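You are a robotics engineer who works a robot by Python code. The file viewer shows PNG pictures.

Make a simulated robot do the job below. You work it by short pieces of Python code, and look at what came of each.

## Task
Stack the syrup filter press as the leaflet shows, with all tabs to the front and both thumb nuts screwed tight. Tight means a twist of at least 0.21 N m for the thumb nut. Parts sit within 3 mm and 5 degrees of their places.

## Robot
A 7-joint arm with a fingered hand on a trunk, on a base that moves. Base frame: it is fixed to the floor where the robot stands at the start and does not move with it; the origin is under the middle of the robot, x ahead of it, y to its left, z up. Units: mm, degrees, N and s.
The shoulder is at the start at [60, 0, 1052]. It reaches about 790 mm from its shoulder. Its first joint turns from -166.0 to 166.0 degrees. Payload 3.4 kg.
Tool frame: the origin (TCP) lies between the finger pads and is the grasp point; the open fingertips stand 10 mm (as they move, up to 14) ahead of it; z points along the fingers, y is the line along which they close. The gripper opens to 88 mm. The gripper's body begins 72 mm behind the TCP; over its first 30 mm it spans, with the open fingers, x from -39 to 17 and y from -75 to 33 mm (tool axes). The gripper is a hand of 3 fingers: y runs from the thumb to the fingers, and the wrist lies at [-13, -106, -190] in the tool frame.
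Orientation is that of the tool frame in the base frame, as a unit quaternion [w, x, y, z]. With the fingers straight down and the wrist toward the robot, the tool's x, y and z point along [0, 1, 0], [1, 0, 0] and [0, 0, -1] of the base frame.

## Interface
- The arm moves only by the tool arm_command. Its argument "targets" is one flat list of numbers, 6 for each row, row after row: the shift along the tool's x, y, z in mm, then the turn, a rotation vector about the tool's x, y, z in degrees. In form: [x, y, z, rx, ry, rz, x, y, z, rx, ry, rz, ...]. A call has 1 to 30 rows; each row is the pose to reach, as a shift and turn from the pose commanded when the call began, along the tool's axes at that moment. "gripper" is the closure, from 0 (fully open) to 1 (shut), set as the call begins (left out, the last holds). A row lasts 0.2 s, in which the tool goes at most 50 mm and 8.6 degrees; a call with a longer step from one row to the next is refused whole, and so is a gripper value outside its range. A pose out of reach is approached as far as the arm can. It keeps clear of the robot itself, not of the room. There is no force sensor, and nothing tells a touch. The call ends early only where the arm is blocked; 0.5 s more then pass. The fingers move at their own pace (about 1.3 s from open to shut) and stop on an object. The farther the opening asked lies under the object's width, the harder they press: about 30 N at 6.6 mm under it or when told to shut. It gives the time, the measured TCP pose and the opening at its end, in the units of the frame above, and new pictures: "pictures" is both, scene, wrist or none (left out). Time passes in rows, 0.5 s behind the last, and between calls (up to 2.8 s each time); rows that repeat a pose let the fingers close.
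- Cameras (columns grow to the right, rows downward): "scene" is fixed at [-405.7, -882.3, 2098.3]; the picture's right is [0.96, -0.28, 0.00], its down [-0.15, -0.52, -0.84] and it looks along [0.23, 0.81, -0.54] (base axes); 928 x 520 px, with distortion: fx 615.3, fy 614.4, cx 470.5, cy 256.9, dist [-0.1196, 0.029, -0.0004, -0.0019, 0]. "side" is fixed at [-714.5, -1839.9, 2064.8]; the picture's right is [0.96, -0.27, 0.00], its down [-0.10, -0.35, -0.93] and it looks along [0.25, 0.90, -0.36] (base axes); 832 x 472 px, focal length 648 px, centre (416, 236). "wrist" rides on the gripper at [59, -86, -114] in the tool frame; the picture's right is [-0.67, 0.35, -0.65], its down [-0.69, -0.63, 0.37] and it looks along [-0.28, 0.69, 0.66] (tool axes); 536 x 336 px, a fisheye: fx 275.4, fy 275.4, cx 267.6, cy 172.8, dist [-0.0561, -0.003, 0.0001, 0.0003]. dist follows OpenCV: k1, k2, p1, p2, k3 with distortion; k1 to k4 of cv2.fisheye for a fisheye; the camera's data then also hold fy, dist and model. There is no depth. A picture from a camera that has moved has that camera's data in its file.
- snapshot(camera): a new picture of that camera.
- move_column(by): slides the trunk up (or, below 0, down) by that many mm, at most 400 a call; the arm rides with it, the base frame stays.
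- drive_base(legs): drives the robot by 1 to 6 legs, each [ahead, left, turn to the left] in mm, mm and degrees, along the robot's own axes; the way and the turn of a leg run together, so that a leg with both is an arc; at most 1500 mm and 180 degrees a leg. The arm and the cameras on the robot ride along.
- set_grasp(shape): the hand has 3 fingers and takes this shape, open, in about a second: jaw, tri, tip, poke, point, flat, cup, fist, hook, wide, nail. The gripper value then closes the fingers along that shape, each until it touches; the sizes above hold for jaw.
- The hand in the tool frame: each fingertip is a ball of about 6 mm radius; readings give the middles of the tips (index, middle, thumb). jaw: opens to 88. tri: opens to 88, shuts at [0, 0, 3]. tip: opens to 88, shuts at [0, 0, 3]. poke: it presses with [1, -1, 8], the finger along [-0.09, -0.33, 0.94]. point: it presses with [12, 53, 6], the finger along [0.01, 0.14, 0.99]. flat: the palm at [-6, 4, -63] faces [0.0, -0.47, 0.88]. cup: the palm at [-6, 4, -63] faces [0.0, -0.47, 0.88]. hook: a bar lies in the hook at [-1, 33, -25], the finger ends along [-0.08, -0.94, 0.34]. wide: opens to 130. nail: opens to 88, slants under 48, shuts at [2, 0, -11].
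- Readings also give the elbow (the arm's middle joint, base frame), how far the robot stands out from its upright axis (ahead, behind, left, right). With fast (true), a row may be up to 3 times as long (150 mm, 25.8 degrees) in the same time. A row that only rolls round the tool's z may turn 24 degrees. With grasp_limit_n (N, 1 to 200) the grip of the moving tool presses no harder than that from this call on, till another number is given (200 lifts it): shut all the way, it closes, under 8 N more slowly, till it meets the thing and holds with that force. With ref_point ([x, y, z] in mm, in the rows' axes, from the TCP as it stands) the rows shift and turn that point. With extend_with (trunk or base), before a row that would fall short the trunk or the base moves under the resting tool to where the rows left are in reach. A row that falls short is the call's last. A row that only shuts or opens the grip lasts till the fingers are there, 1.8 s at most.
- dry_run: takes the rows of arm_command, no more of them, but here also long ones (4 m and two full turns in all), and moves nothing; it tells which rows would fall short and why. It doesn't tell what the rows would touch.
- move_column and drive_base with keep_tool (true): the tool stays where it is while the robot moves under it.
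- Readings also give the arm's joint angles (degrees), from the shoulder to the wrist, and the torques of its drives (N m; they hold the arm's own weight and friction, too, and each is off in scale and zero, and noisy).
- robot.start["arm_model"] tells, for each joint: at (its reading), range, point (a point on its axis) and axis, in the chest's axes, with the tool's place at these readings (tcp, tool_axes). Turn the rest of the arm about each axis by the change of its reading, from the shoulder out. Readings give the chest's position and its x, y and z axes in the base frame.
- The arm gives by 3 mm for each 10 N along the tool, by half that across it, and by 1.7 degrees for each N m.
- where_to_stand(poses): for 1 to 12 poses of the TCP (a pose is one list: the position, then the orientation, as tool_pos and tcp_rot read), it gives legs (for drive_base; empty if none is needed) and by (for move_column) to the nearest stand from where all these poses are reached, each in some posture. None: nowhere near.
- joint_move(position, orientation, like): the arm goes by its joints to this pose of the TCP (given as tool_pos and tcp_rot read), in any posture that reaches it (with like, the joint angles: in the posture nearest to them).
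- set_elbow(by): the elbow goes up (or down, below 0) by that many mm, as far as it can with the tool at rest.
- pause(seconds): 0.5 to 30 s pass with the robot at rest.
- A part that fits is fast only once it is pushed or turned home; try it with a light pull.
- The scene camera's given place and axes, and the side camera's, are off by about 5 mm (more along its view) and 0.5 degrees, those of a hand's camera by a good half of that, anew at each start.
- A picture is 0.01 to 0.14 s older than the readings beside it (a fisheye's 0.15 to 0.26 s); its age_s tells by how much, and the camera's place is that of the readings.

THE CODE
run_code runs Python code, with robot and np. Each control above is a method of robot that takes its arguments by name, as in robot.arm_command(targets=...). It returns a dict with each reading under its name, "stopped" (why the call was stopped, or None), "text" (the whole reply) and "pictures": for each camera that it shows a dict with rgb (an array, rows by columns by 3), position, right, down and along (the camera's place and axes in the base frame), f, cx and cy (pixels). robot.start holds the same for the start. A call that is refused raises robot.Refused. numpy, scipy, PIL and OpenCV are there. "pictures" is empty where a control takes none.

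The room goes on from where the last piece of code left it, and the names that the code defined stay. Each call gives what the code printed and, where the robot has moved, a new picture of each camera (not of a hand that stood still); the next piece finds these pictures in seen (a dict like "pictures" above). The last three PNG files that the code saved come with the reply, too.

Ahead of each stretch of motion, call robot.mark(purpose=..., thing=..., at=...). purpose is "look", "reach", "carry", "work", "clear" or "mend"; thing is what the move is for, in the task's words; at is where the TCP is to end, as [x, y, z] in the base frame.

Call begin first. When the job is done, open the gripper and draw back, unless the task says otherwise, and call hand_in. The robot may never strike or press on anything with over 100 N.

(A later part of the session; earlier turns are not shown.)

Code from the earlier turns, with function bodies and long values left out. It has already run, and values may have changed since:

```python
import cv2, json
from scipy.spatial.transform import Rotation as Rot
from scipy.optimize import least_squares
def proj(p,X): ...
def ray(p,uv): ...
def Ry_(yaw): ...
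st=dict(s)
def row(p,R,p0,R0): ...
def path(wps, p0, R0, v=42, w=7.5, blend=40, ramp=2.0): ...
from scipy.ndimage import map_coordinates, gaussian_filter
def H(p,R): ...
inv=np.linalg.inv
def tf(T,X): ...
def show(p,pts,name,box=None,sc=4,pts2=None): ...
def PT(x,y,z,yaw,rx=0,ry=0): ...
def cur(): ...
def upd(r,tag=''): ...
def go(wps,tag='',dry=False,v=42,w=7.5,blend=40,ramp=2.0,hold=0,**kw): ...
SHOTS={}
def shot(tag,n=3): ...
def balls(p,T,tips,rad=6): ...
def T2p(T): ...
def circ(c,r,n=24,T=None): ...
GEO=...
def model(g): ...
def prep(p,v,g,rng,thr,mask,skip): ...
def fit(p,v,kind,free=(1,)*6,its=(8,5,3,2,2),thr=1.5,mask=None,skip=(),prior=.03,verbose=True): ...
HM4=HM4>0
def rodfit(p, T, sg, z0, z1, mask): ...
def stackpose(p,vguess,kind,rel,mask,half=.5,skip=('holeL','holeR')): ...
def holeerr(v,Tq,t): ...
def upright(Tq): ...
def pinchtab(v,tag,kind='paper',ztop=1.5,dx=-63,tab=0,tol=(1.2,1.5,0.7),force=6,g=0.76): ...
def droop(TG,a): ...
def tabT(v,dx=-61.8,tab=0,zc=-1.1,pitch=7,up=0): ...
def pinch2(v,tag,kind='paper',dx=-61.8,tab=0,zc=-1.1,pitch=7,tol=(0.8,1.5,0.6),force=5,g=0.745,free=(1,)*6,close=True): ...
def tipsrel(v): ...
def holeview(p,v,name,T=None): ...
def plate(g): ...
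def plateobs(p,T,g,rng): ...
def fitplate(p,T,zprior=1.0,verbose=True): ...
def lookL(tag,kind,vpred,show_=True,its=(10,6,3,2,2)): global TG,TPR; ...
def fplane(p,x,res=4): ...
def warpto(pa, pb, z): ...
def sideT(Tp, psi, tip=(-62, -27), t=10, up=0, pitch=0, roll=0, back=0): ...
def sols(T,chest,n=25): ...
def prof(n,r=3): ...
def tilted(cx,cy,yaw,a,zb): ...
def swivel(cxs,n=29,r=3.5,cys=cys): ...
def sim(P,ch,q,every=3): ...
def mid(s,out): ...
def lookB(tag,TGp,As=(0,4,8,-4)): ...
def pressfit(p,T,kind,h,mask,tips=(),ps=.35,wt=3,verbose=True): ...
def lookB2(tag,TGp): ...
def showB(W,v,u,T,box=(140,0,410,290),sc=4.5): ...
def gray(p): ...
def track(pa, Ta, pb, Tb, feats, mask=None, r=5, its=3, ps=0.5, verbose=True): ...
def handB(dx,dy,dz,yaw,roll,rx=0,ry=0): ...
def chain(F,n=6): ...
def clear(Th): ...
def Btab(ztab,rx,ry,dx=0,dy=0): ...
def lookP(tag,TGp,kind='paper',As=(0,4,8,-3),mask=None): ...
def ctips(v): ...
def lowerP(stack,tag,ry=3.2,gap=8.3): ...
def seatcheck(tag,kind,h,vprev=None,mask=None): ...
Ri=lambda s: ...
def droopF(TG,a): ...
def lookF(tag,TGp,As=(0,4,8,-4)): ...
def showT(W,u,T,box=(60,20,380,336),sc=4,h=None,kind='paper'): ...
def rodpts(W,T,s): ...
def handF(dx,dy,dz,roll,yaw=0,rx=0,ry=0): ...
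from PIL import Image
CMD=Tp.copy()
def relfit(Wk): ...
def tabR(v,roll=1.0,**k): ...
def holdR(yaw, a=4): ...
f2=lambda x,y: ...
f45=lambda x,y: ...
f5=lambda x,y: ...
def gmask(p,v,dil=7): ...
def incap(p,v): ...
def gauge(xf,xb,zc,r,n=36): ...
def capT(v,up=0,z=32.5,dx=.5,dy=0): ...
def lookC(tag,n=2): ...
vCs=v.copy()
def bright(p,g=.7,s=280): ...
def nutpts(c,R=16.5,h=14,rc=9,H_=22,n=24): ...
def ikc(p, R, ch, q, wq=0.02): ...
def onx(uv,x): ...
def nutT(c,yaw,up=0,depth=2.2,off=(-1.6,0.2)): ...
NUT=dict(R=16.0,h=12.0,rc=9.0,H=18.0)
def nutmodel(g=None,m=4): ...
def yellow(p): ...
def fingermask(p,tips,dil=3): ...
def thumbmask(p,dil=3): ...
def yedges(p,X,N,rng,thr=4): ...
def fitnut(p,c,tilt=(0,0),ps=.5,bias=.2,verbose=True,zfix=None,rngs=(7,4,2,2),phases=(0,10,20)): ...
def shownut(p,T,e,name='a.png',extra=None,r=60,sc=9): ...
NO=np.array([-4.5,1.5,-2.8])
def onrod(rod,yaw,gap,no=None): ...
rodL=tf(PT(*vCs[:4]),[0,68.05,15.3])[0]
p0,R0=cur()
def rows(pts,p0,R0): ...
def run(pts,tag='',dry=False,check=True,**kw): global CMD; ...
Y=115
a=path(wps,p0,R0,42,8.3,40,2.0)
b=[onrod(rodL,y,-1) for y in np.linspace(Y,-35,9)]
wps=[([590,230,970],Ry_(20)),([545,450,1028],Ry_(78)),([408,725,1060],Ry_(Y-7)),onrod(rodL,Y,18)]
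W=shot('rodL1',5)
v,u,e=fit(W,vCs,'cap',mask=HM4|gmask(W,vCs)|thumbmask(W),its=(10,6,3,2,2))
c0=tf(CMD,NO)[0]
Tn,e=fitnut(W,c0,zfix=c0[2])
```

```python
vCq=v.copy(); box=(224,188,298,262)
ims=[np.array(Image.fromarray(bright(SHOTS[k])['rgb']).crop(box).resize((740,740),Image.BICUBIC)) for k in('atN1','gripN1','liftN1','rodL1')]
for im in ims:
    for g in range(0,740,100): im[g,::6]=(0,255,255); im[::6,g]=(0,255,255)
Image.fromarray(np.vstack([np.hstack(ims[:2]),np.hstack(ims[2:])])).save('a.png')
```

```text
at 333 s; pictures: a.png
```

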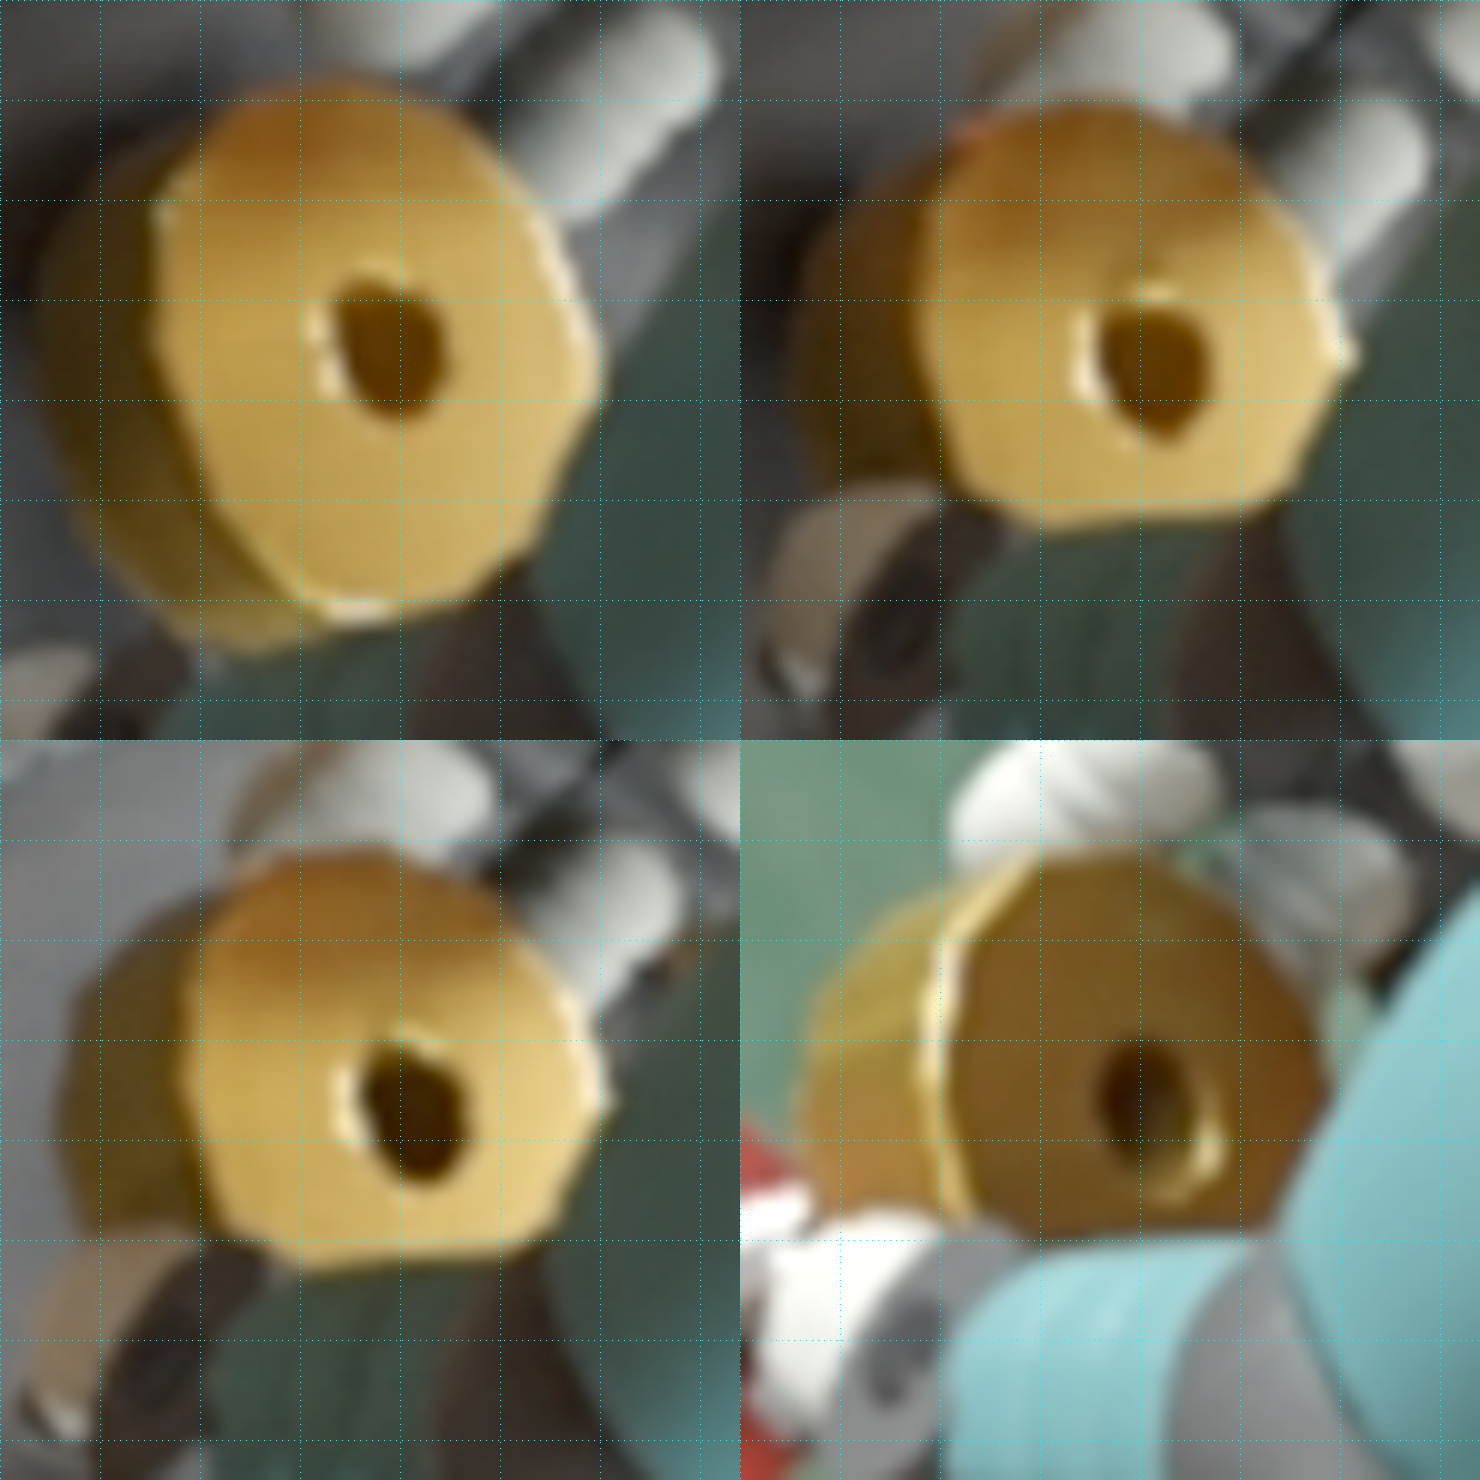

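```python
def hole_in_tool(p,uv,z):
    Ti=inv(p['T']); c=tf(Ti,p['position'])[0]; d=Ti[:3,:3]@ray(p,np.array(uv))[0]; return c+d*(z-c[2])/d[2]
for z in(-2,-3,-4): print(hole_in_tool(W,(265.2,224.9),z))
def nutframe(top,lean):
    # nut frame in the tool: origin at the collar's bottom centre, z along the nut's axis pointing down
    d=np.array([-np.radians(lean[0]),-np.radians(lean[1]),1.]); d/=np.linalg.norm(d)
    ax=np.cross([0,0,1.],d); R=Rot.from_rotvec(ax).as_matrix()
    return H(np.array(top)+NUT['H']*d,R)
TN=nutframe([-4.9,1.1,-3.0],(-1.5,2.8)); print(TN[:3,3])
def rodT(tip,yaw,gap,TN_=None): T=H(np.array(tip)+[0,0,gap],Ry_(yaw))@inv(TN if TN_ is None else TN_); return T[:3,3],T[:3,:3]
def lookrod(tag,s,n=3,name='a.png'):
    global vCq
    W=shot(tag,n); u0=proj(W,tf(CMD@TN,[0,0,-13]))[0]; m=np.zeros((336,536),np.uint8); cv2.circle(m,(int(u0[0]),int(u0[1])),38,1,-1)
    v,u,e=fit(W,vCq,'cap',mask=HM4|gmask(W,vCq)|thumbmask(W)|(m>0),its=(10,6,3,2,2),skip=('holeL','holeR')); vCq=v.copy()
    tip=tf(PT(*v),[0,s*68.05,15.3])[0]; d=(CMD@TN)[:3,3]-tip; print('tip',tip,'collar-tip',d,'in tool',CMD[:3,:3].T@d)
    show(bright(W),u,name,(0,100,380,336),4,proj(W,circ([0,s*68.05,15.3],2.75,12,PT(*v)))); return W,tip,d
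tip=tf(PT(*vCq),[0,68.05,15.3])[0]; print(tip)
go([rodT(tip,Y,3.5)],'overL',v=5,w=1.3,ramp=1.2)
W,tip,d=lookrod('overL',1)
show(bright(W),None,'b.png',(200,180,300,270),10)
```

```text
[-5.73  1.92 -2.  ]
[-5.18  1.14 -3.  ]
[-4.62  0.36 -4.  ]
[-4.43  0.22 14.97]
[413.59 785.28 984.18]
overL | t 335.5 cmd [ 409.62  782.39 1002.5 ] [115.04  -2.8   -1.5 ] dev [ 1.1 -0.4 -0.6 -0.1  0.2 -0.1] w 24.0 q [-6.8, 62.6, 75.2, 62.6, -27.8, 64.8, -56.3] tq [0.18, -10.07, 6.9, -2.88, 0.64, -0.26, -0.02] 
fit cap [437.07 721.97 965.15  20.42   0.87   0.5    1.1 ] n 60 mad 0.1
tip [413.55 785.57 981.48] collar-tip [ 0.04 -0.29  6.2 ] in tool [-0.08  0.03 -6.21]
at 335 s; pictures: scene, wrist, side, a.png, b.png
```

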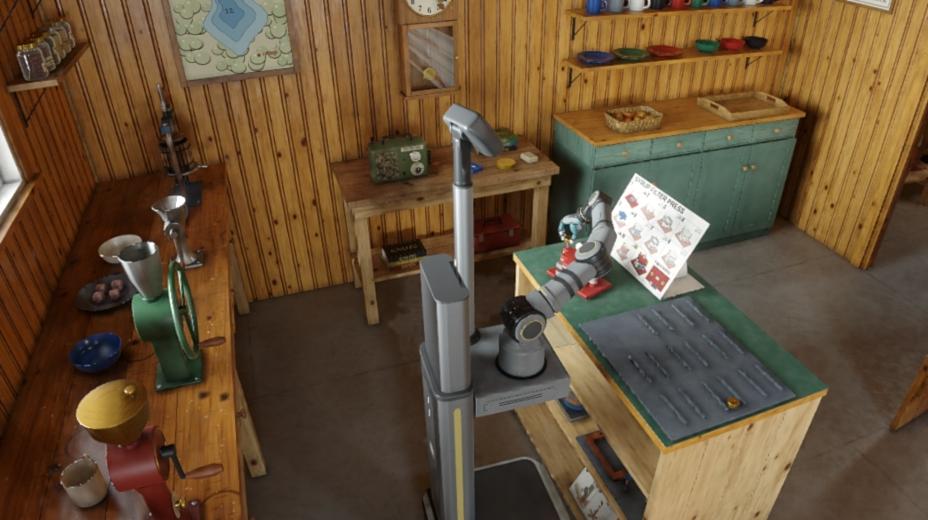

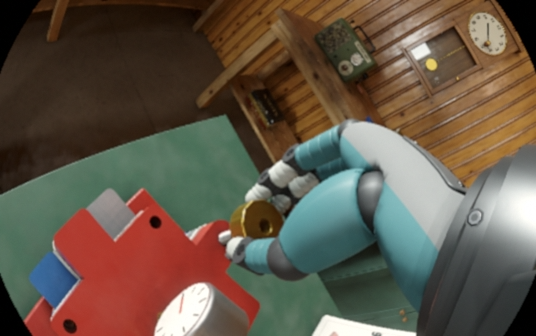

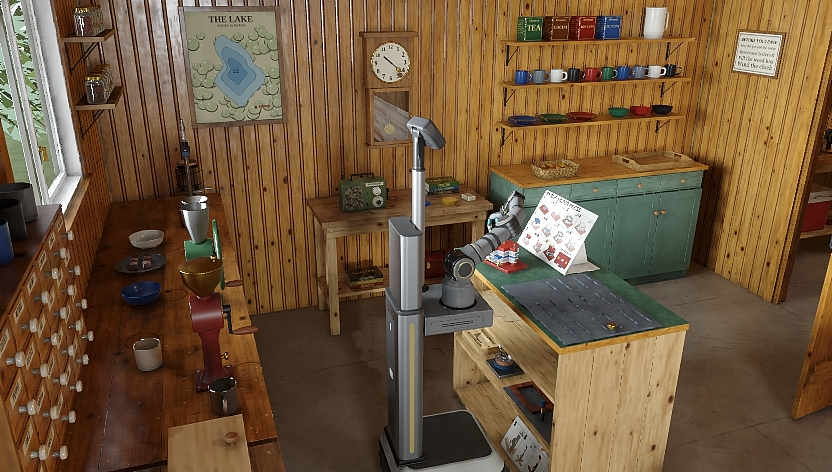

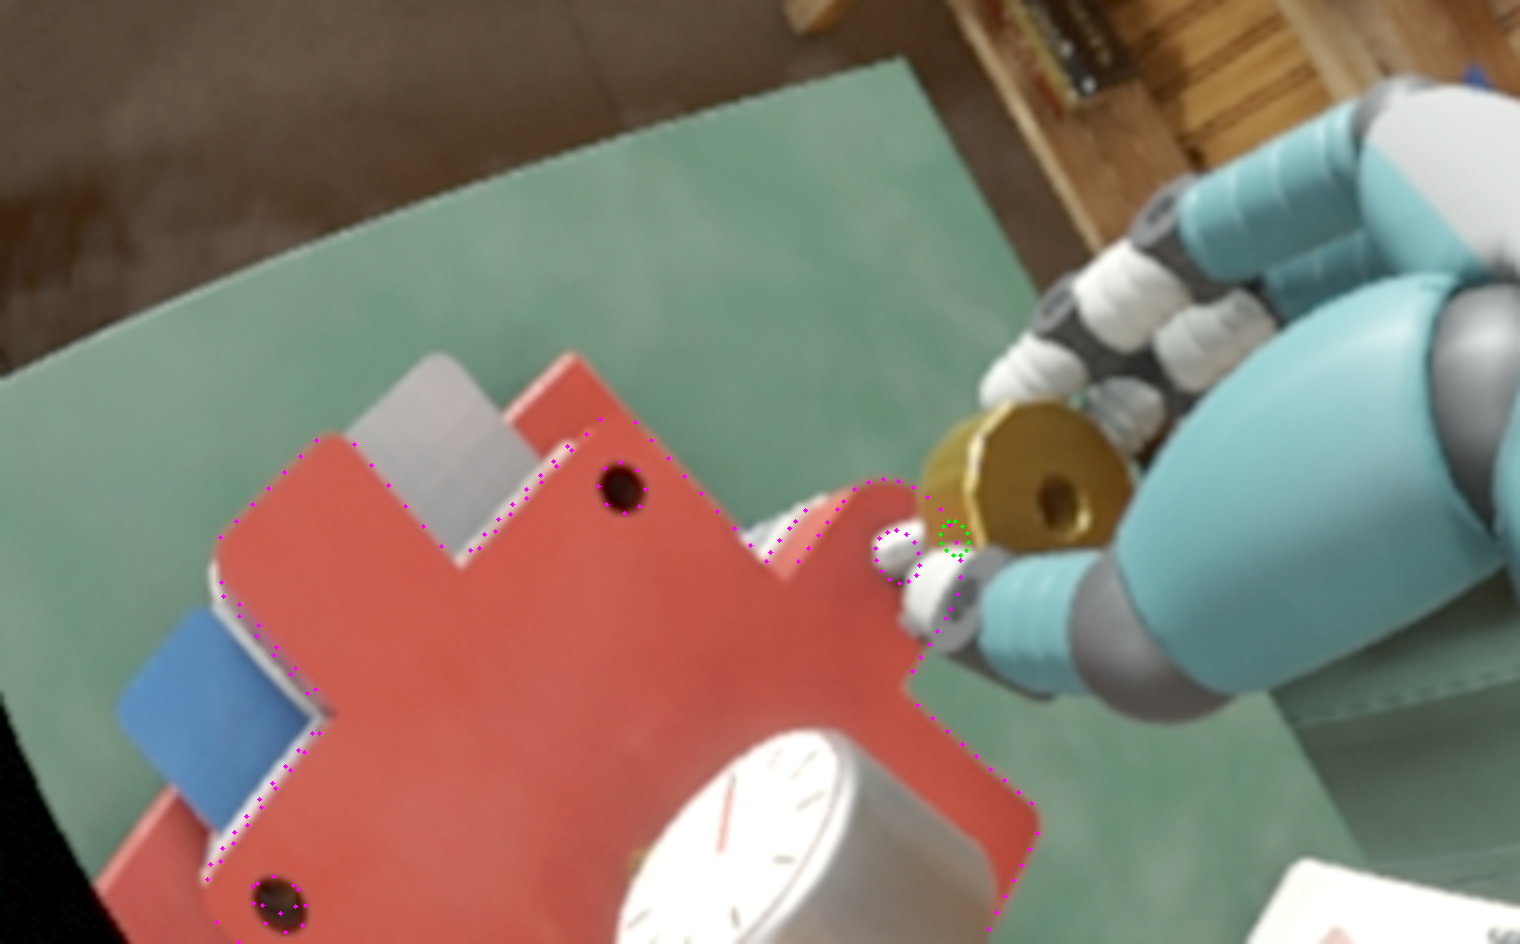

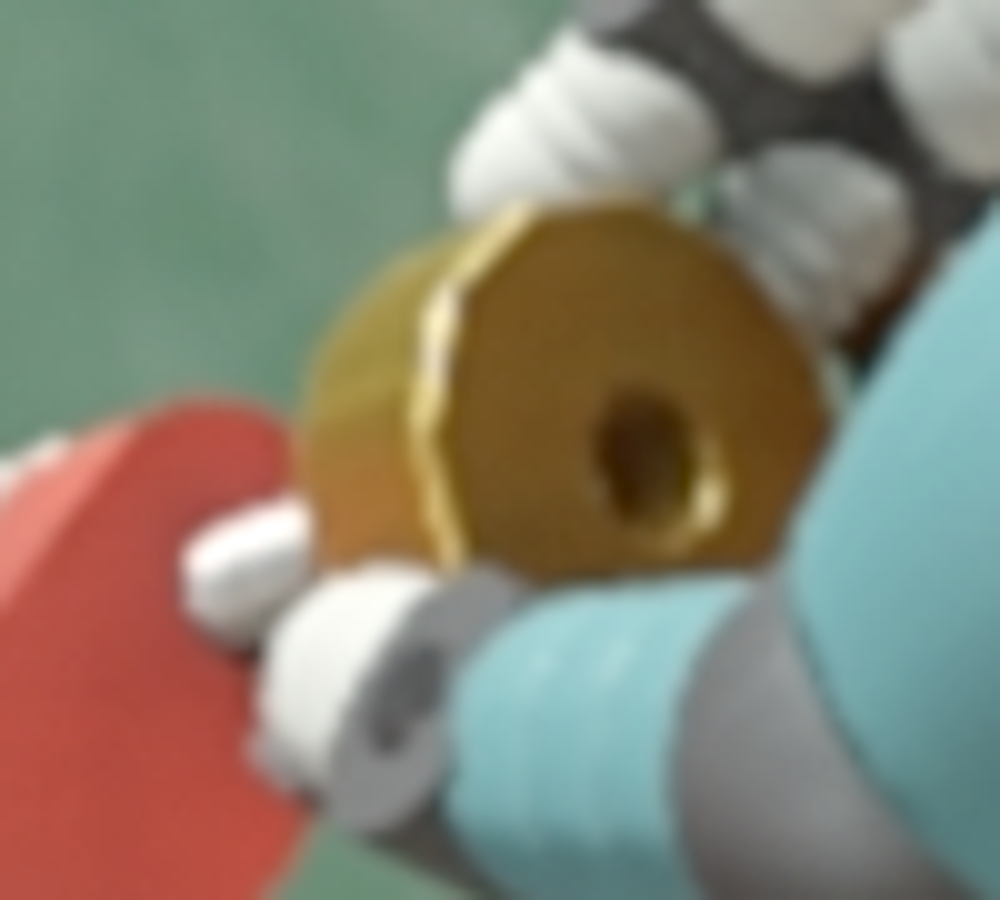

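```python
def capfit(W,v0,s,ps=.25,verbose=True):
    u0=proj(W,tf(W['T']@TN,[0,0,-13]))[0]; m=np.zeros((336,536),np.uint8); cv2.circle(m,(int(u0[0]),int(u0[1])),35,1,-1)
    mask=HM4|gmask(W,v0)|thumbmask(W)|(m>0); g=GEO['cap']; X0,N0,G,bot=model(g); x=np.r_[v0[:4],0,0,.9]
    for rng in(8,5,3,2,2):
        e,n,ok,sg,vis=prep(W,x,g,rng,1.5,mask,('holeL','holeR'))
        o=least_squares(lambda u:np.r_[(((proj(W,tf(PT(*u[:6]),X0))-e)*n).sum(1)+u[6]*sg)[ok],u[4:6]*.3/ps,(u[6]-.9)*2],x,loss='cauchy',f_scale=.3 if rng<3 else 1); x=o.x
    tip=tf(PT(*x[:6]),[0,s*68.05,15.3])[0]
    if verbose: print('cap',x.round(2),'n',ok.sum(),'mad',np.median(abs(o.fun)).round(2),'tip',tip.round(2))
    return x[:6],tip,e[ok]
for ps in(.1,.3,1): v,tip,e=capfit(W,vCq,1,ps)
capfit(SHOTS['rodL1'],vCq,1,.3)
v,tip,e=capfit(W,vCq,1,.3)
print(hole_in_tool(W,(265.0,226.3),-3.0))
pts2=np.concatenate([proj(W,circ([0,68.05,z],r_,16,PT(*v))) for z,r_ in((0,4.1),(6,4.1))])
show(bright(W,.9,240),e,'a.png',(190,200,260,270),14,pts2)
```

```text
cap [437.08 721.93 965.82  20.35   0.01   0.02   0.98] n 63 mad 0.1 tip [413.43 785.74 981.14]
cap [437.08 721.93 965.75  20.36   0.13   0.09   0.99] n 63 mad 0.09 tip [413.44 785.71 981.2 ]
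cap [437.08 721.94 965.51  20.39   0.46   0.26   1.  ] n 62 mad 0.09 tip [413.49 785.63 981.36]
cap [437.3  721.33 969.48  20.33  -0.5   -0.02   0.96] n 64 mad 0.08 tip [413.61 785.26 984.18]
cap [437.08 721.93 965.75  20.36   0.13   0.09   0.99] n 63 mad 0.09 tip [413.44 785.71 981.2 ]
[-5.45  0.32 -3.  ]
at 335 s; pictures: a.png
```

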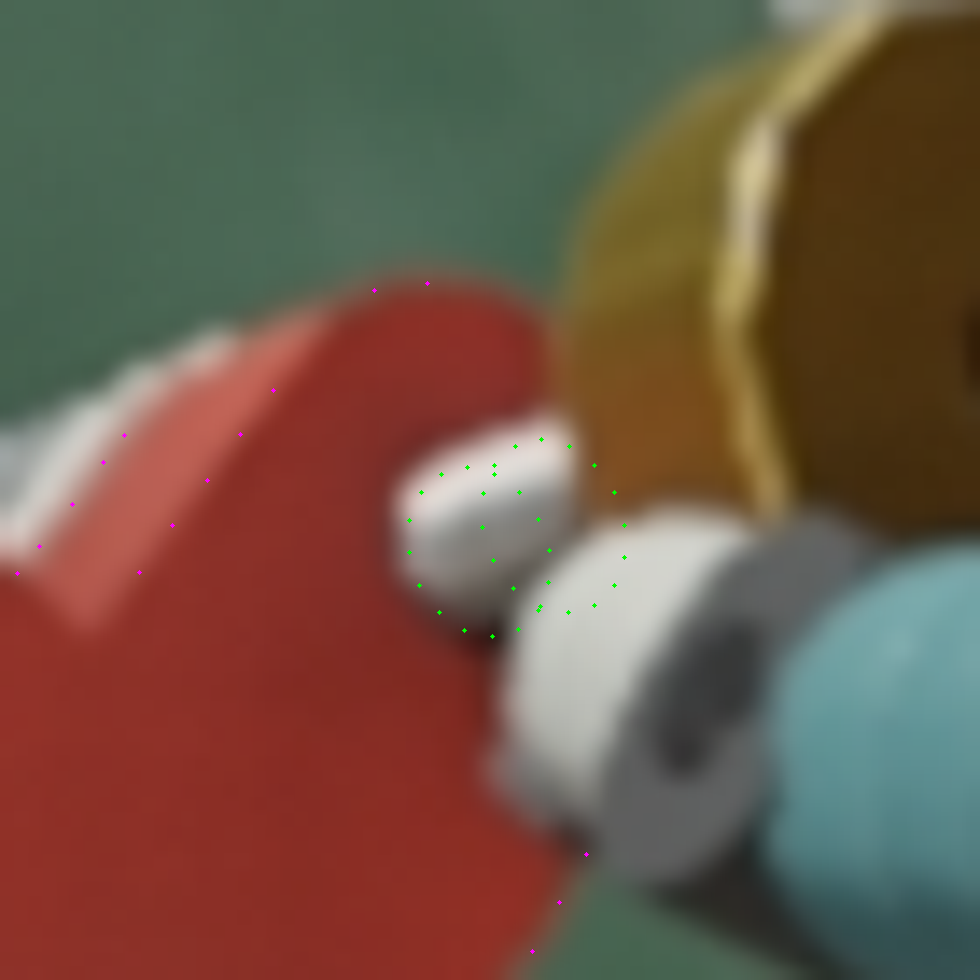

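```python
TN=nutframe([-5.75,.75,-2.45],(-1.8,2.8)); tipL=tip+Ry_(Y)@[.3,.3,0]
go([rodT(tipL,Y,2.5),rodT(tipL,Y,-3)],'onL',v=2.8,w=1,ramp=1,blend=1)
W=shot('onL',3); v,tip,e=capfit(W,vCq,1,.3); vCq=v.copy()
print('collar-tip',(CMD@TN)[:3,3]-tip, st['fingertips'])
show(bright(W),None,'b.png',(200,180,300,270),10)
```

```text
onL | t 337.0 cmd [408.17 782.89 993.54] [115.04  -2.79  -1.8 ] dev [ 0.5  0.  -0.4 -0.1 -0.2 -0.3] w 21.7 q [-5.8, 62.6, 75.0, 65.0, -28.1, 62.7, -56.5] tq [0.03, -9.69, 6.71, -3.21, 0.49, -0.19, 0.04] 
cap [436.75 722.86 965.29  20.31  -0.07   0.29   1.04] n 61 mad 0.07 tip [413.2  786.73 980.51]
collar-tip [-0.15 -0.88 -2.31] [[4.7, 15.0, 3.0], [-8.5, 17.6, 3.6], [0.0, -17.0, 1.7]]
at 337 s; pictures: scene, wrist, side, b.png
```

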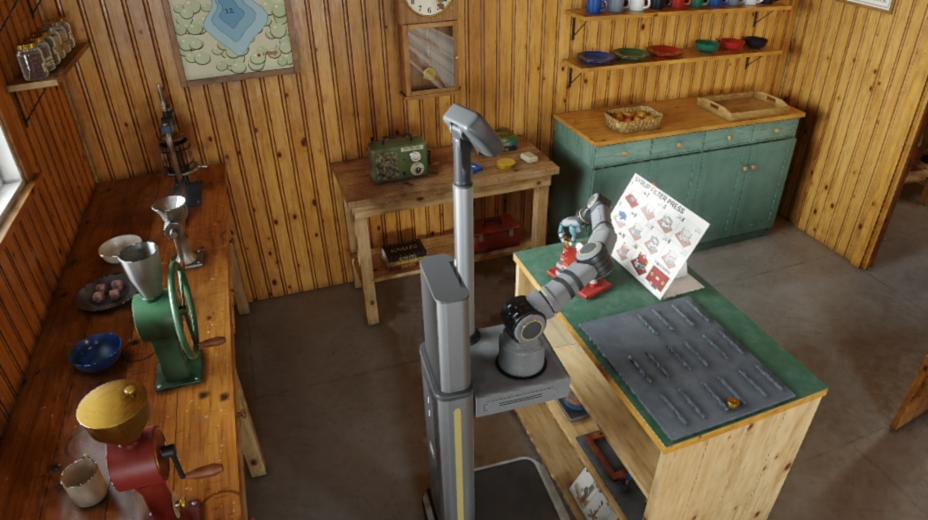

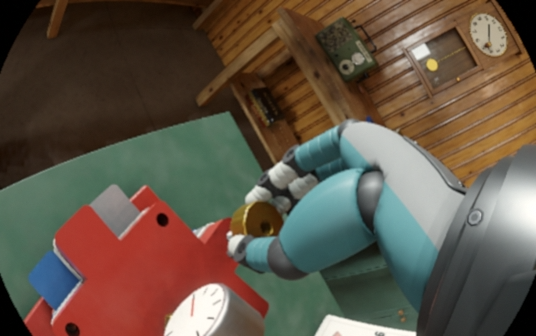

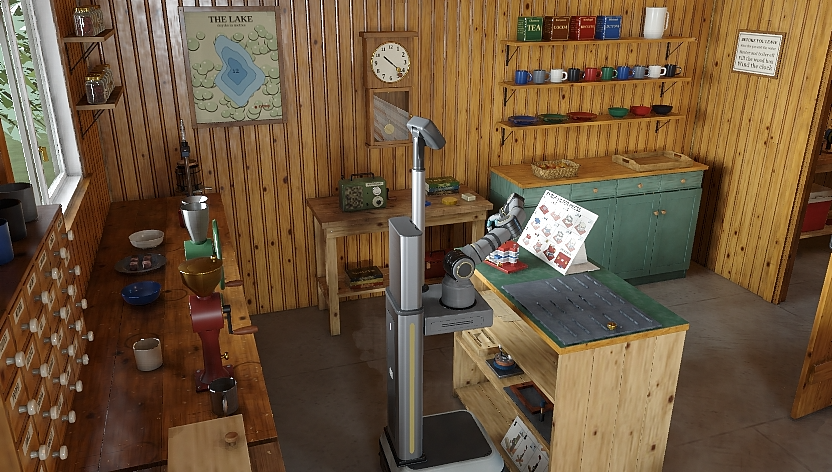

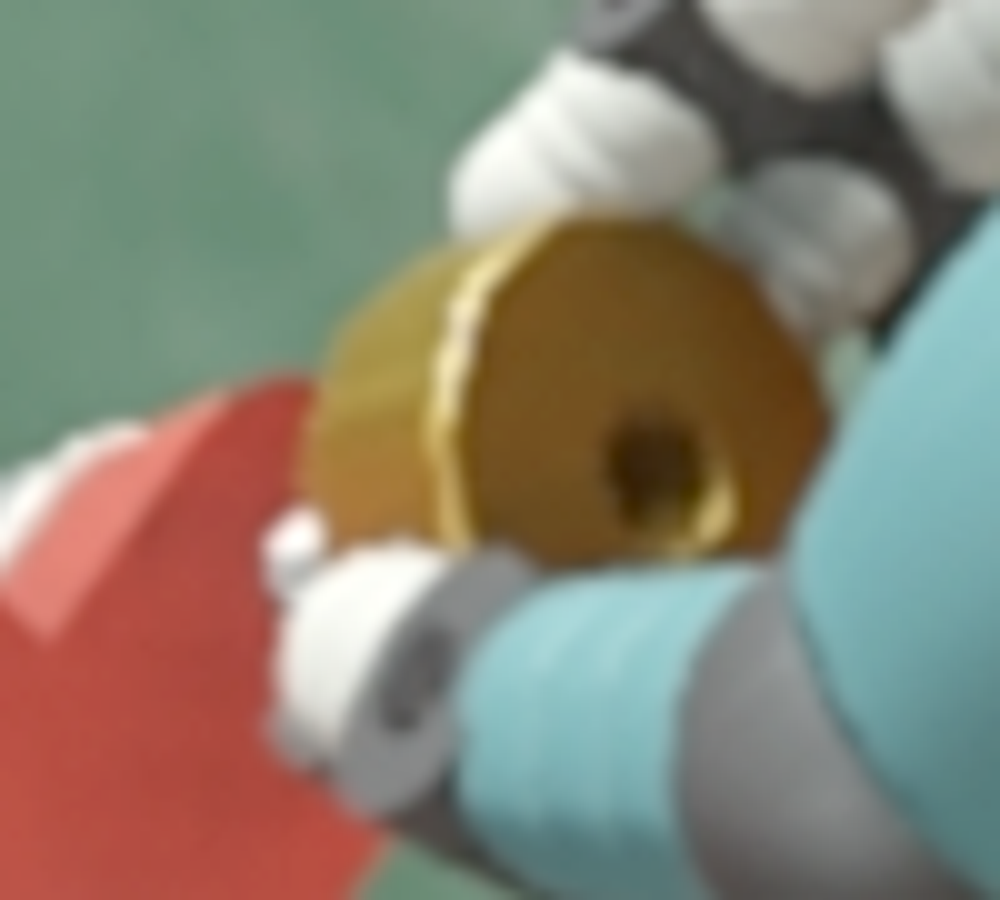

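```python
Wo=W
box=(222,192,294,252)
im=np.array(Image.fromarray(bright(W,.6,290)['rgb']).crop(box).resize((72*20,60*20),Image.BICUBIC))
for g in range(0,1440,100): im[::8,g]=(0,255,255)
for g in range(0,1200,100): im[g,::8]=(0,255,255)
Image.fromarray(im).save('a.png')
ps=[robot.snapshot(camera='side')['pictures']['side'] for i in range(6)]; SD=dict(ps[-1]); SD['rgb']=np.clip(np.mean([p['rgb'] for p in ps],0)+.5,0,255).astype(np.uint8)
ps=[robot.snapshot(camera='scene')['pictures']['scene'] for i in range(6)]; SC=dict(ps[-1]); SC['rgb']=np.clip(np.mean([p['rgb'] for p in ps],0)+.5,0,255).astype(np.uint8)
show(SC,None,'b.png',(548,215,598,265),18)
```

```text
at 337 s; pictures: a.png, b.png
```

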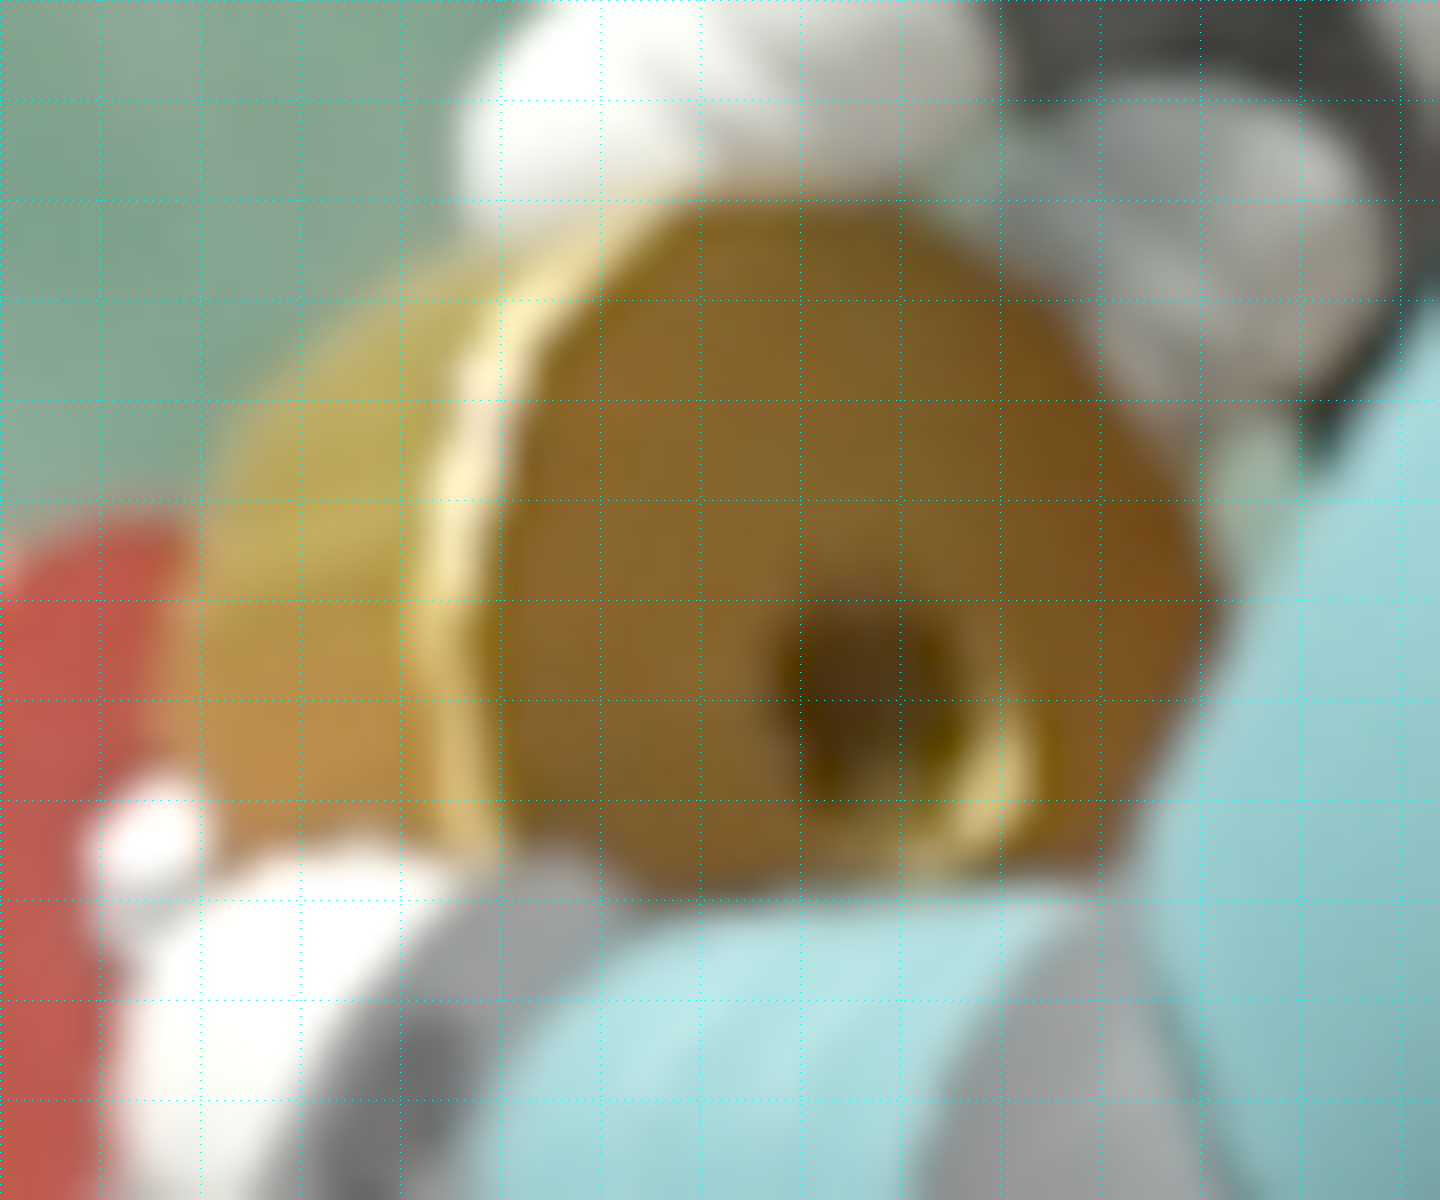

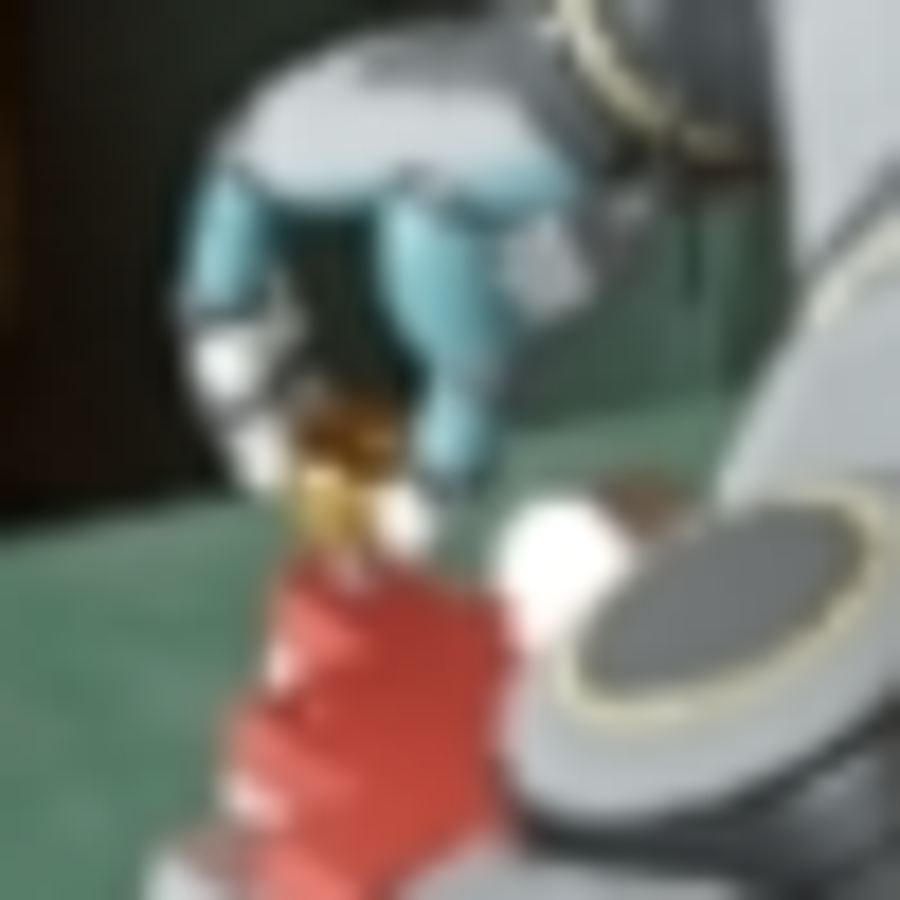

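```python
def poly12(R,z,n=10):
    a=np.radians(np.arange(13)*30); V=np.c_[R*np.cos(a),R*np.sin(a),np.full(13,z)]; return V
def dseg(U,q):
    A=U[:-1];B=U[1:]; t=np.clip(((q-A)*(B-A)).sum(1)/((B-A)**2).sum(1),0,1); P=A+t[:,None]*(B-A); d=np.linalg.norm(q-P,axis=1); k=d.argmin(); c=U[:-1].mean(0)
    return d[k]*np.sign((q-P[k])@(P[k]-c))
def nutman(p,top,bot,hole,c0,h=None,tiltfix=None,zp=None,zs=.7):
    best=None
    for ph in(0,10,20):
        def f(x):
            T=PT(*x[:6]); hh=x[6]; Ut=proj(p,tf(T,poly12(15.6,-.4))); Ub=proj(p,tf(T,poly12(15.6,-hh+.4)))
            r=[dseg(Ut,q) for q in top]+[dseg(Ub,q) for q in bot]+list((proj(p,tf(T,[0,0,-.3]))[0]-hole)*1.5)
            r+=[(hh-(h or 12))*(10 if h else .01)]
            if tiltfix is not None: r+=list((x[4:6]-tiltfix)*10)
            if zp is not None: r+=[(x[2]-zp)*.3/zs]
            return np.array(r)
        o=least_squares(f,np.r_[c0,ph,0,0,12.],loss='soft_l1',f_scale=.4)
        if best is None or o.cost<best.cost: best=o
    x=best.x; T=PT(*x[:6]); Tt=inv(p['T'])@T
    print('top',x[:3].round(2),'axis',np.degrees(T[:2,2]).round(1),'h',x[6].round(2),'rms',np.sqrt(np.mean(best.fun**2)).round(2),'| tool top',Tt[:3,3].round(2),'lean',np.degrees(Tt[:2,2]).round(1),'collar',tf(T,[0,0,-18])[0].round(2))
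    return T
z10=lambda P:np.array([[224+x/10-.5,188+y/10-.5] for x,y in P]); z20=lambda P:np.array([[222+x/20-.5,192+y/20-.5] for x,y in P])
Ta=nutman(SHOTS['atN1'],z10([(160,215),(156,300),(165,370),(205,480),(260,560),(355,608),(588,350),(555,260),(500,170),(420,100),(340,76),(250,100)]),z10([(35,300),(45,400),(75,510),(150,610),(60,220)]),z10([(385,347)])[0],[583,115,886.3],tiltfix=np.zeros(2))
top=z20([(465,820),(447,700),(440,620),(458,510),(490,390),(520,320),(600,245),(780,182),(900,194),(1054,290),(1125,405),(1196,497),(1234,600)]); bot=z20([(155,700),(175,590),(215,455),(300,355)]); hole=z20([(896,730)])[0]
c0=tf(CMD,[-6,.5,-2])[0]
for h in(11.5,12.): 
    Tn=nutman(W,top,bot,hole,c0,h=h); Tn=nutman(W,top,bot,hole,c0,h=h,zp=c0[2])
print(tip)
```

```text
top [583.74 117.96 889.87] axis [ 0. -0.] h 11.99 rms 0.32 | tool top [-1.11 -1.07 -6.17] lean [-0.  0.] collar [583.74 117.96 871.87]
top [ 412.73  777.69 1004.31] axis [3.7 0.2] h 11.5 rms 0.25 | tool top [ -2.27  -6.11 -11.02] lean [-5.3  1.4] collar [411.56 777.61 986.35]
top [ 412.85  779.14 1002.82] axis [ 4.3 -0.6] h 11.51 rms 0.72 | tool top [-2.95 -4.92 -9.44] lean [-5.5  0.5] collar [411.49 779.32 984.87]
top [ 412.89  779.04 1003.08] axis [ 3.3 -0.4] h 12.0 rms 0.21 | tool top [-2.95 -5.01 -9.71] lean [-4.6  1. ] collar [411.85 779.16 985.11]
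top [ 413.    780.19 1001.87] axis [ 3.9 -1.1] h 12.0 rms 0.62 | tool top [-3.5  -4.08 -8.43] lean [-4.9  0.1] collar [411.77 780.53 983.91]
[413.2  786.73 980.51]
at 337 s; pictures: none, as the robot has not moved
```

```python
RB=16.15
def nutman(p,top,bot,hole,c0,h=12,tiltfix=None,zp=None,zs=.7):
    best=None
    for ph in(0,10,20):
        def f(x):
            T=PT(*x[:6]); hh=x[6]; Ut=proj(p,tf(T,poly12(RB,-.4))); Ub=proj(p,tf(T,poly12(RB,-hh+.4)))
            r=[dseg(Ut,q) for q in top]+[dseg(Ub,q) for q in bot]+list((proj(p,tf(T,[0,0,-.3]))[0]-hole)*1.5)
            r+=[(hh-(h or 12))*(10 if h else .01)]
            if tiltfix is not None: r+=list((x[4:6]-tiltfix)*10)
            if zp is not None: r+=[(x[2]-zp)*.3/zs]
            return np.array(r)
        o=least_squares(f,np.r_[c0,ph,0,0,12.],loss='soft_l1',f_scale=.4)
        if best is None or o.cost<best.cost: best=o
    x=best.x; T=PT(*x[:6]); Tt=inv(p['T'])@T
    print('top',x[:3].round(2),'axis',np.degrees(T[:2,2]).round(1),'h',x[6].round(2),'rms',np.sqrt(np.mean(best.fun**2)).round(2),'| tool top',Tt[:3,3].round(2),'lean',np.degrees(Tt[:2,2]).round(1),'collar',tf(T,[0,0,-18])[0].round(2))
    return T
Ta=nutman(SHOTS['atN1'],z10([(160,215),(156,300),(165,370),(205,480),(260,560),(355,608),(588,350),(555,260),(500,170),(420,100),(340,76),(250,100)]),z10([(35,300),(45,400),(75,510),(150,610),(60,220)]),z10([(385,347)])[0],[583,115,886.3],h=None,tiltfix=np.zeros(2))
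Tn1=nutman(W,top,bot,hole,c0,h=12.4); Tn2=nutman(W,top,bot,hole,c0,h=12.4,zp=c0[2],zs=.1)
# scene cross-check
ps=[robot.snapshot(camera='scene')['pictures']['scene'] for i in range(12)]; SC=dict(ps[-1]); SC['rgb']=np.clip(np.mean([p['rgb'] for p in ps],0)+.5,0,255).astype(np.uint8)
Tcq=PT(*vCq); g=proj(SC,tf(Tcq,[-11,0,34]))[0]; obs=np.array([548+560/18-.5,215+570/18-.5]); off=obs-g; print(off)
P1=np.r_[tf(Tn1,poly12(16.5,0)),tf(Tn1,[0,0,0])]; P2=np.r_[tf(Tn2,poly12(16.5,0)),tf(Tn2,[0,0,0])]
ref=np.r_[tf(CMD,st['fingertips']),tf(Tcq,gauge(-11,-11,34,20,16)),tf(Tcq,[[0,68,0],[0,68,5],[0,68,10]])]
show(bright(SC,.8,260),proj(SC,P1)+off,'a.png',(554,228,590,256),30,proj(SC,ref)+off)
show(bright(SC,.8,260),proj(SC,P2)+off,'b.png',(554,228,590,256),30,proj(SC,ref)+off)
```

```text
top [583.34 114.41 886.08] axis [ 0. -0.] h 12.38 rms 0.32 | tool top [-3.13  1.87 -2.38] lean [-0.  0.] collar [583.34 114.41 868.08]
top [413.59 782.41 999.88] axis [ 3.  -0.2] h 12.4 rms 0.21 | tool top [-4.91 -2.42 -6.32] lean [-4.4  1.4] collar [412.65 782.47 981.9 ]
top [413.95 786.31 995.79] axis [ 5.2 -2.3] h 12.41 rms 0.44 | tool top [-6.75  0.76 -2.01] lean [-5.5 -1.5] collar [412.32 787.04 977.88]
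[4.03 1.42]
at 337 s; pictures: a.png, b.png
```

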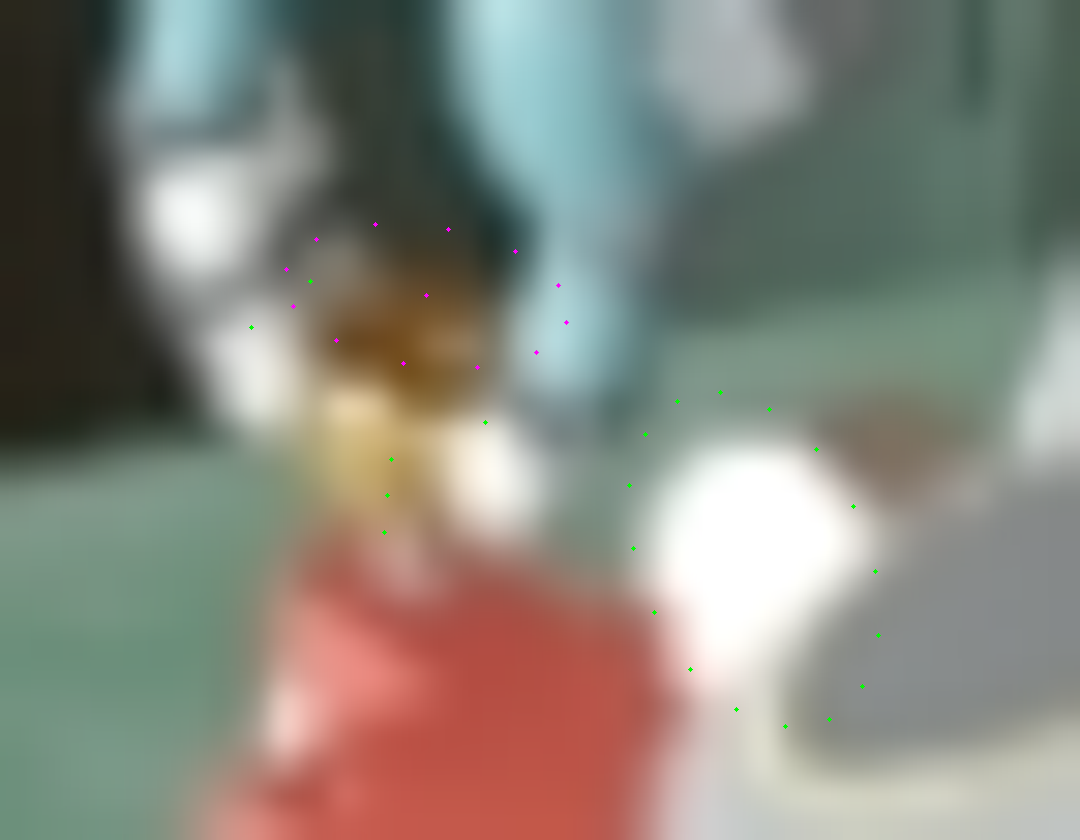

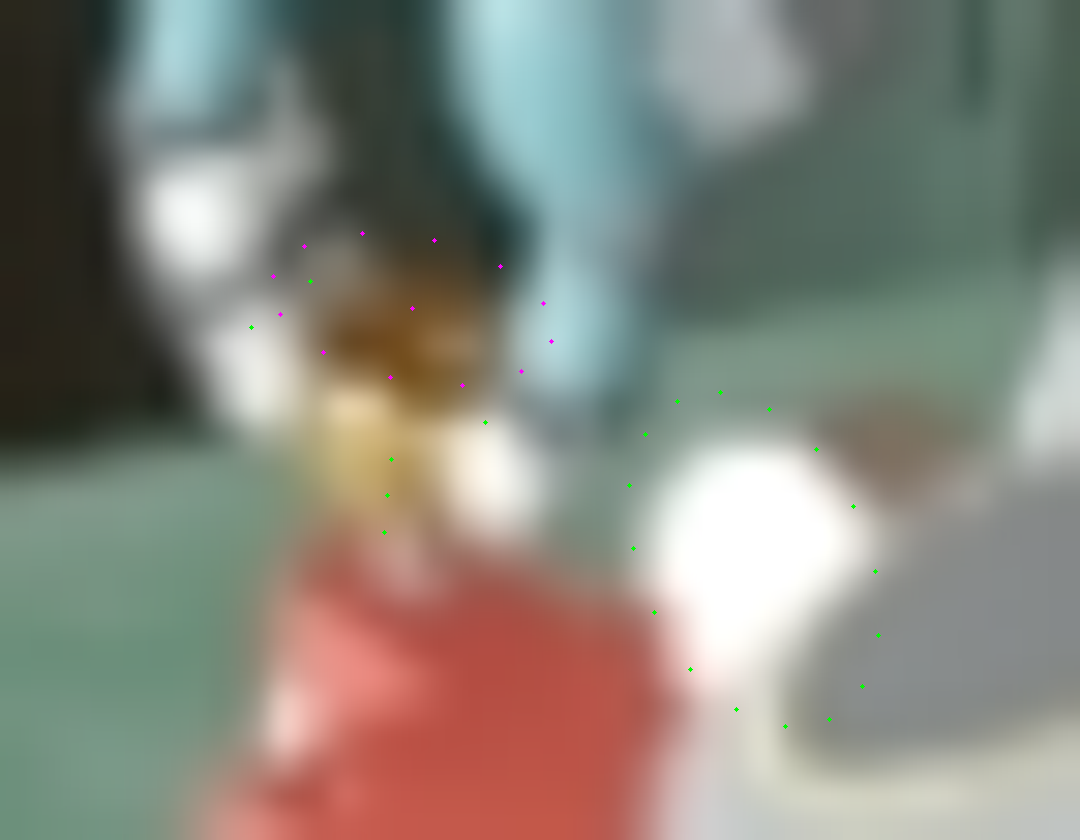

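```python
def lin(p):
    if 'lin' not in p: p['lin']=(p['rgb'].astype(float)/255)**2.2
    return p['lin']
def nutauto(p,T0,its=(3,2,1.5,1.5),h=12.4,zp=None,zs=.5,verbose=True,tp=None):
    tm=thumbmask(p,3); x=T2p(T0); L=lin(p); X0,N0=nutmodel(dict(R=1.),3)
    for rng in its:
        T=PT(*x); c=tf(inv(T),p['position'])[0]; near=(N0@c[:3]-RB)/np.linalg.norm(c); obs=[]
        for kind,P,sel in(('ridge',X0*RB+[0,0,-.4],near>.1),('far',X0*(RB+.1)+[0,0,-.3],near<-.1),('bot',X0*(RB+.2)+[0,0,-h+.3],near>.15)):
            P=P[sel]; N=N0[sel]; Xw=tf(T,P); u=proj(p,Xw); t=proj(p,Xw+.3*np.cross(N,[0,0,1.])@T[:3,:3].T)-u; n=np.c_[-t[:,1],t[:,0]]; n/=np.linalg.norm(n,axis=1)[:,None]
            ss=np.arange(-rng-1,rng+1.01,.125); S=u[:,None]+ss[None,:,None]*n[:,None]
            pr=np.stack([map_coordinates(L[...,k],[S[...,1],S[...,0]],order=3,mode='nearest') for k in range(3)],-1)
            if kind=='ridge': m=pr.sum(2); g=m[:,8:-8]-(m[:,:-16]+m[:,16:])/2; s2=ss[8:-8]; thr=.02
            else: g=np.linalg.norm(pr[:,8:]-pr[:,:-8],axis=2); s2=ss[4:-4]; thr=.012
            k=g.argmax(1); I=np.arange(len(k)); wv=np.maximum(g-.7*g[I,k][:,None],0)*(abs(s2[None]-s2[k][:,None])<1); off=(wv*s2).sum(1)/(wv.sum(1)+1e-12)
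            e=u+off[:,None]*n; ei=e.round().astype(int); ok=(g[I,k]>thr)&(k>0)&(k<len(s2)-1)&~tm[ei[:,1],ei[:,0]]; obs.append((P[ok],e[ok],n[ok]))
        P,e,n=[np.concatenate([o[i] for o in obs]) for i in range(3)]
        def f(x_):
            T=PT(*x_); r=[((proj(p,tf(T,P))-e)*n).sum(1)]
            if zp is not None: r+=[[(x_[2]-zp)*.25/zs]]
            if tp is not None: r+=[np.degrees(T[:2,2])*.25/tp]
            return np.concatenate(r)
        o=least_squares(f,x,loss='soft_l1',f_scale=.2); x=o.x
    T=PT(*x); Tt=inv(p['T'])@T; cov=np.linalg.inv(o.jac.T@o.jac)*.2**2
    if verbose: print('top',x[:3].round(2),'ph',round(x[3]%30,1),'axis',np.degrees(T[:2,2]).round(1),'n',[len(o_[0]) for o_ in obs],'rms',np.sqrt(np.mean(o.fun**2)).round(2),'sd z',np.sqrt(cov[2,2]).round(2),'| tool top',Tt[:3,3].round(2),'lean',np.degrees(Tt[:2,2]).round(1),'collar',tf(T,[0,0,-18])[0].round(2))
    return T,e
for k in('rodL1','overL','onL'):
    p=SHOTS[k]; T0_=p['T']@inv(Wo['T'])@Tn2
    if k!='onL': T0_=T0_.copy(); T0_[:3,3]=tf(p['T'],[-5.2,.8,-3])[0]; T0_[:3,:3]=p['T'][:3,:3]@Rot.from_rotvec(np.radians([3,-3,0])).as_matrix()@p['T'][:3,:3].T@T0_[:3,:3]
    T_,e=nutauto(p,T0_)
    pts=proj(p,tf(T_,np.r_[nutmodel(dict(R=RB),2)[0]-[0,0,.4],circ([0,0,0],4.3,12)]))
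    show(bright(p,.6,290),pts,{'rodL1':'a.png','overL':'b.png','onL':'c.png'}[k],(218,188,298,262),12,np.r_[e,balls(p,p['T'],p['tips'])])
```

```text
top [ 412.68  786.63 1016.35] ph 0.8 axis [1.3 2. ] n [8, 6, 7] rms 0.23 sd z 1.0 | tool top [-5.23  0.87 -3.31] lean [-2.   1.3] collar [412.27 785.99 998.36]
top [ 414.45  785.81 1004.85] ph 27.6 axis [ 1.3 -3.1] n [9, 7, 8] rms 0.27 sd z 0.95 | tool top [-5.89  1.17 -2.14] lean [-1.4 -0.5] collar [414.04 786.78 986.88]
top [413.9  786.37 996.05] ph 25.7 axis [ 2.9 -2.3] n [8, 5, 8] rms 0.28 sd z 1.19 | tool top [-6.73  0.85 -2.26] lean [-3.5 -0.6] collar [412.97 787.11 978.09]
at 337 s; pictures: a.png, b.png, c.png
```

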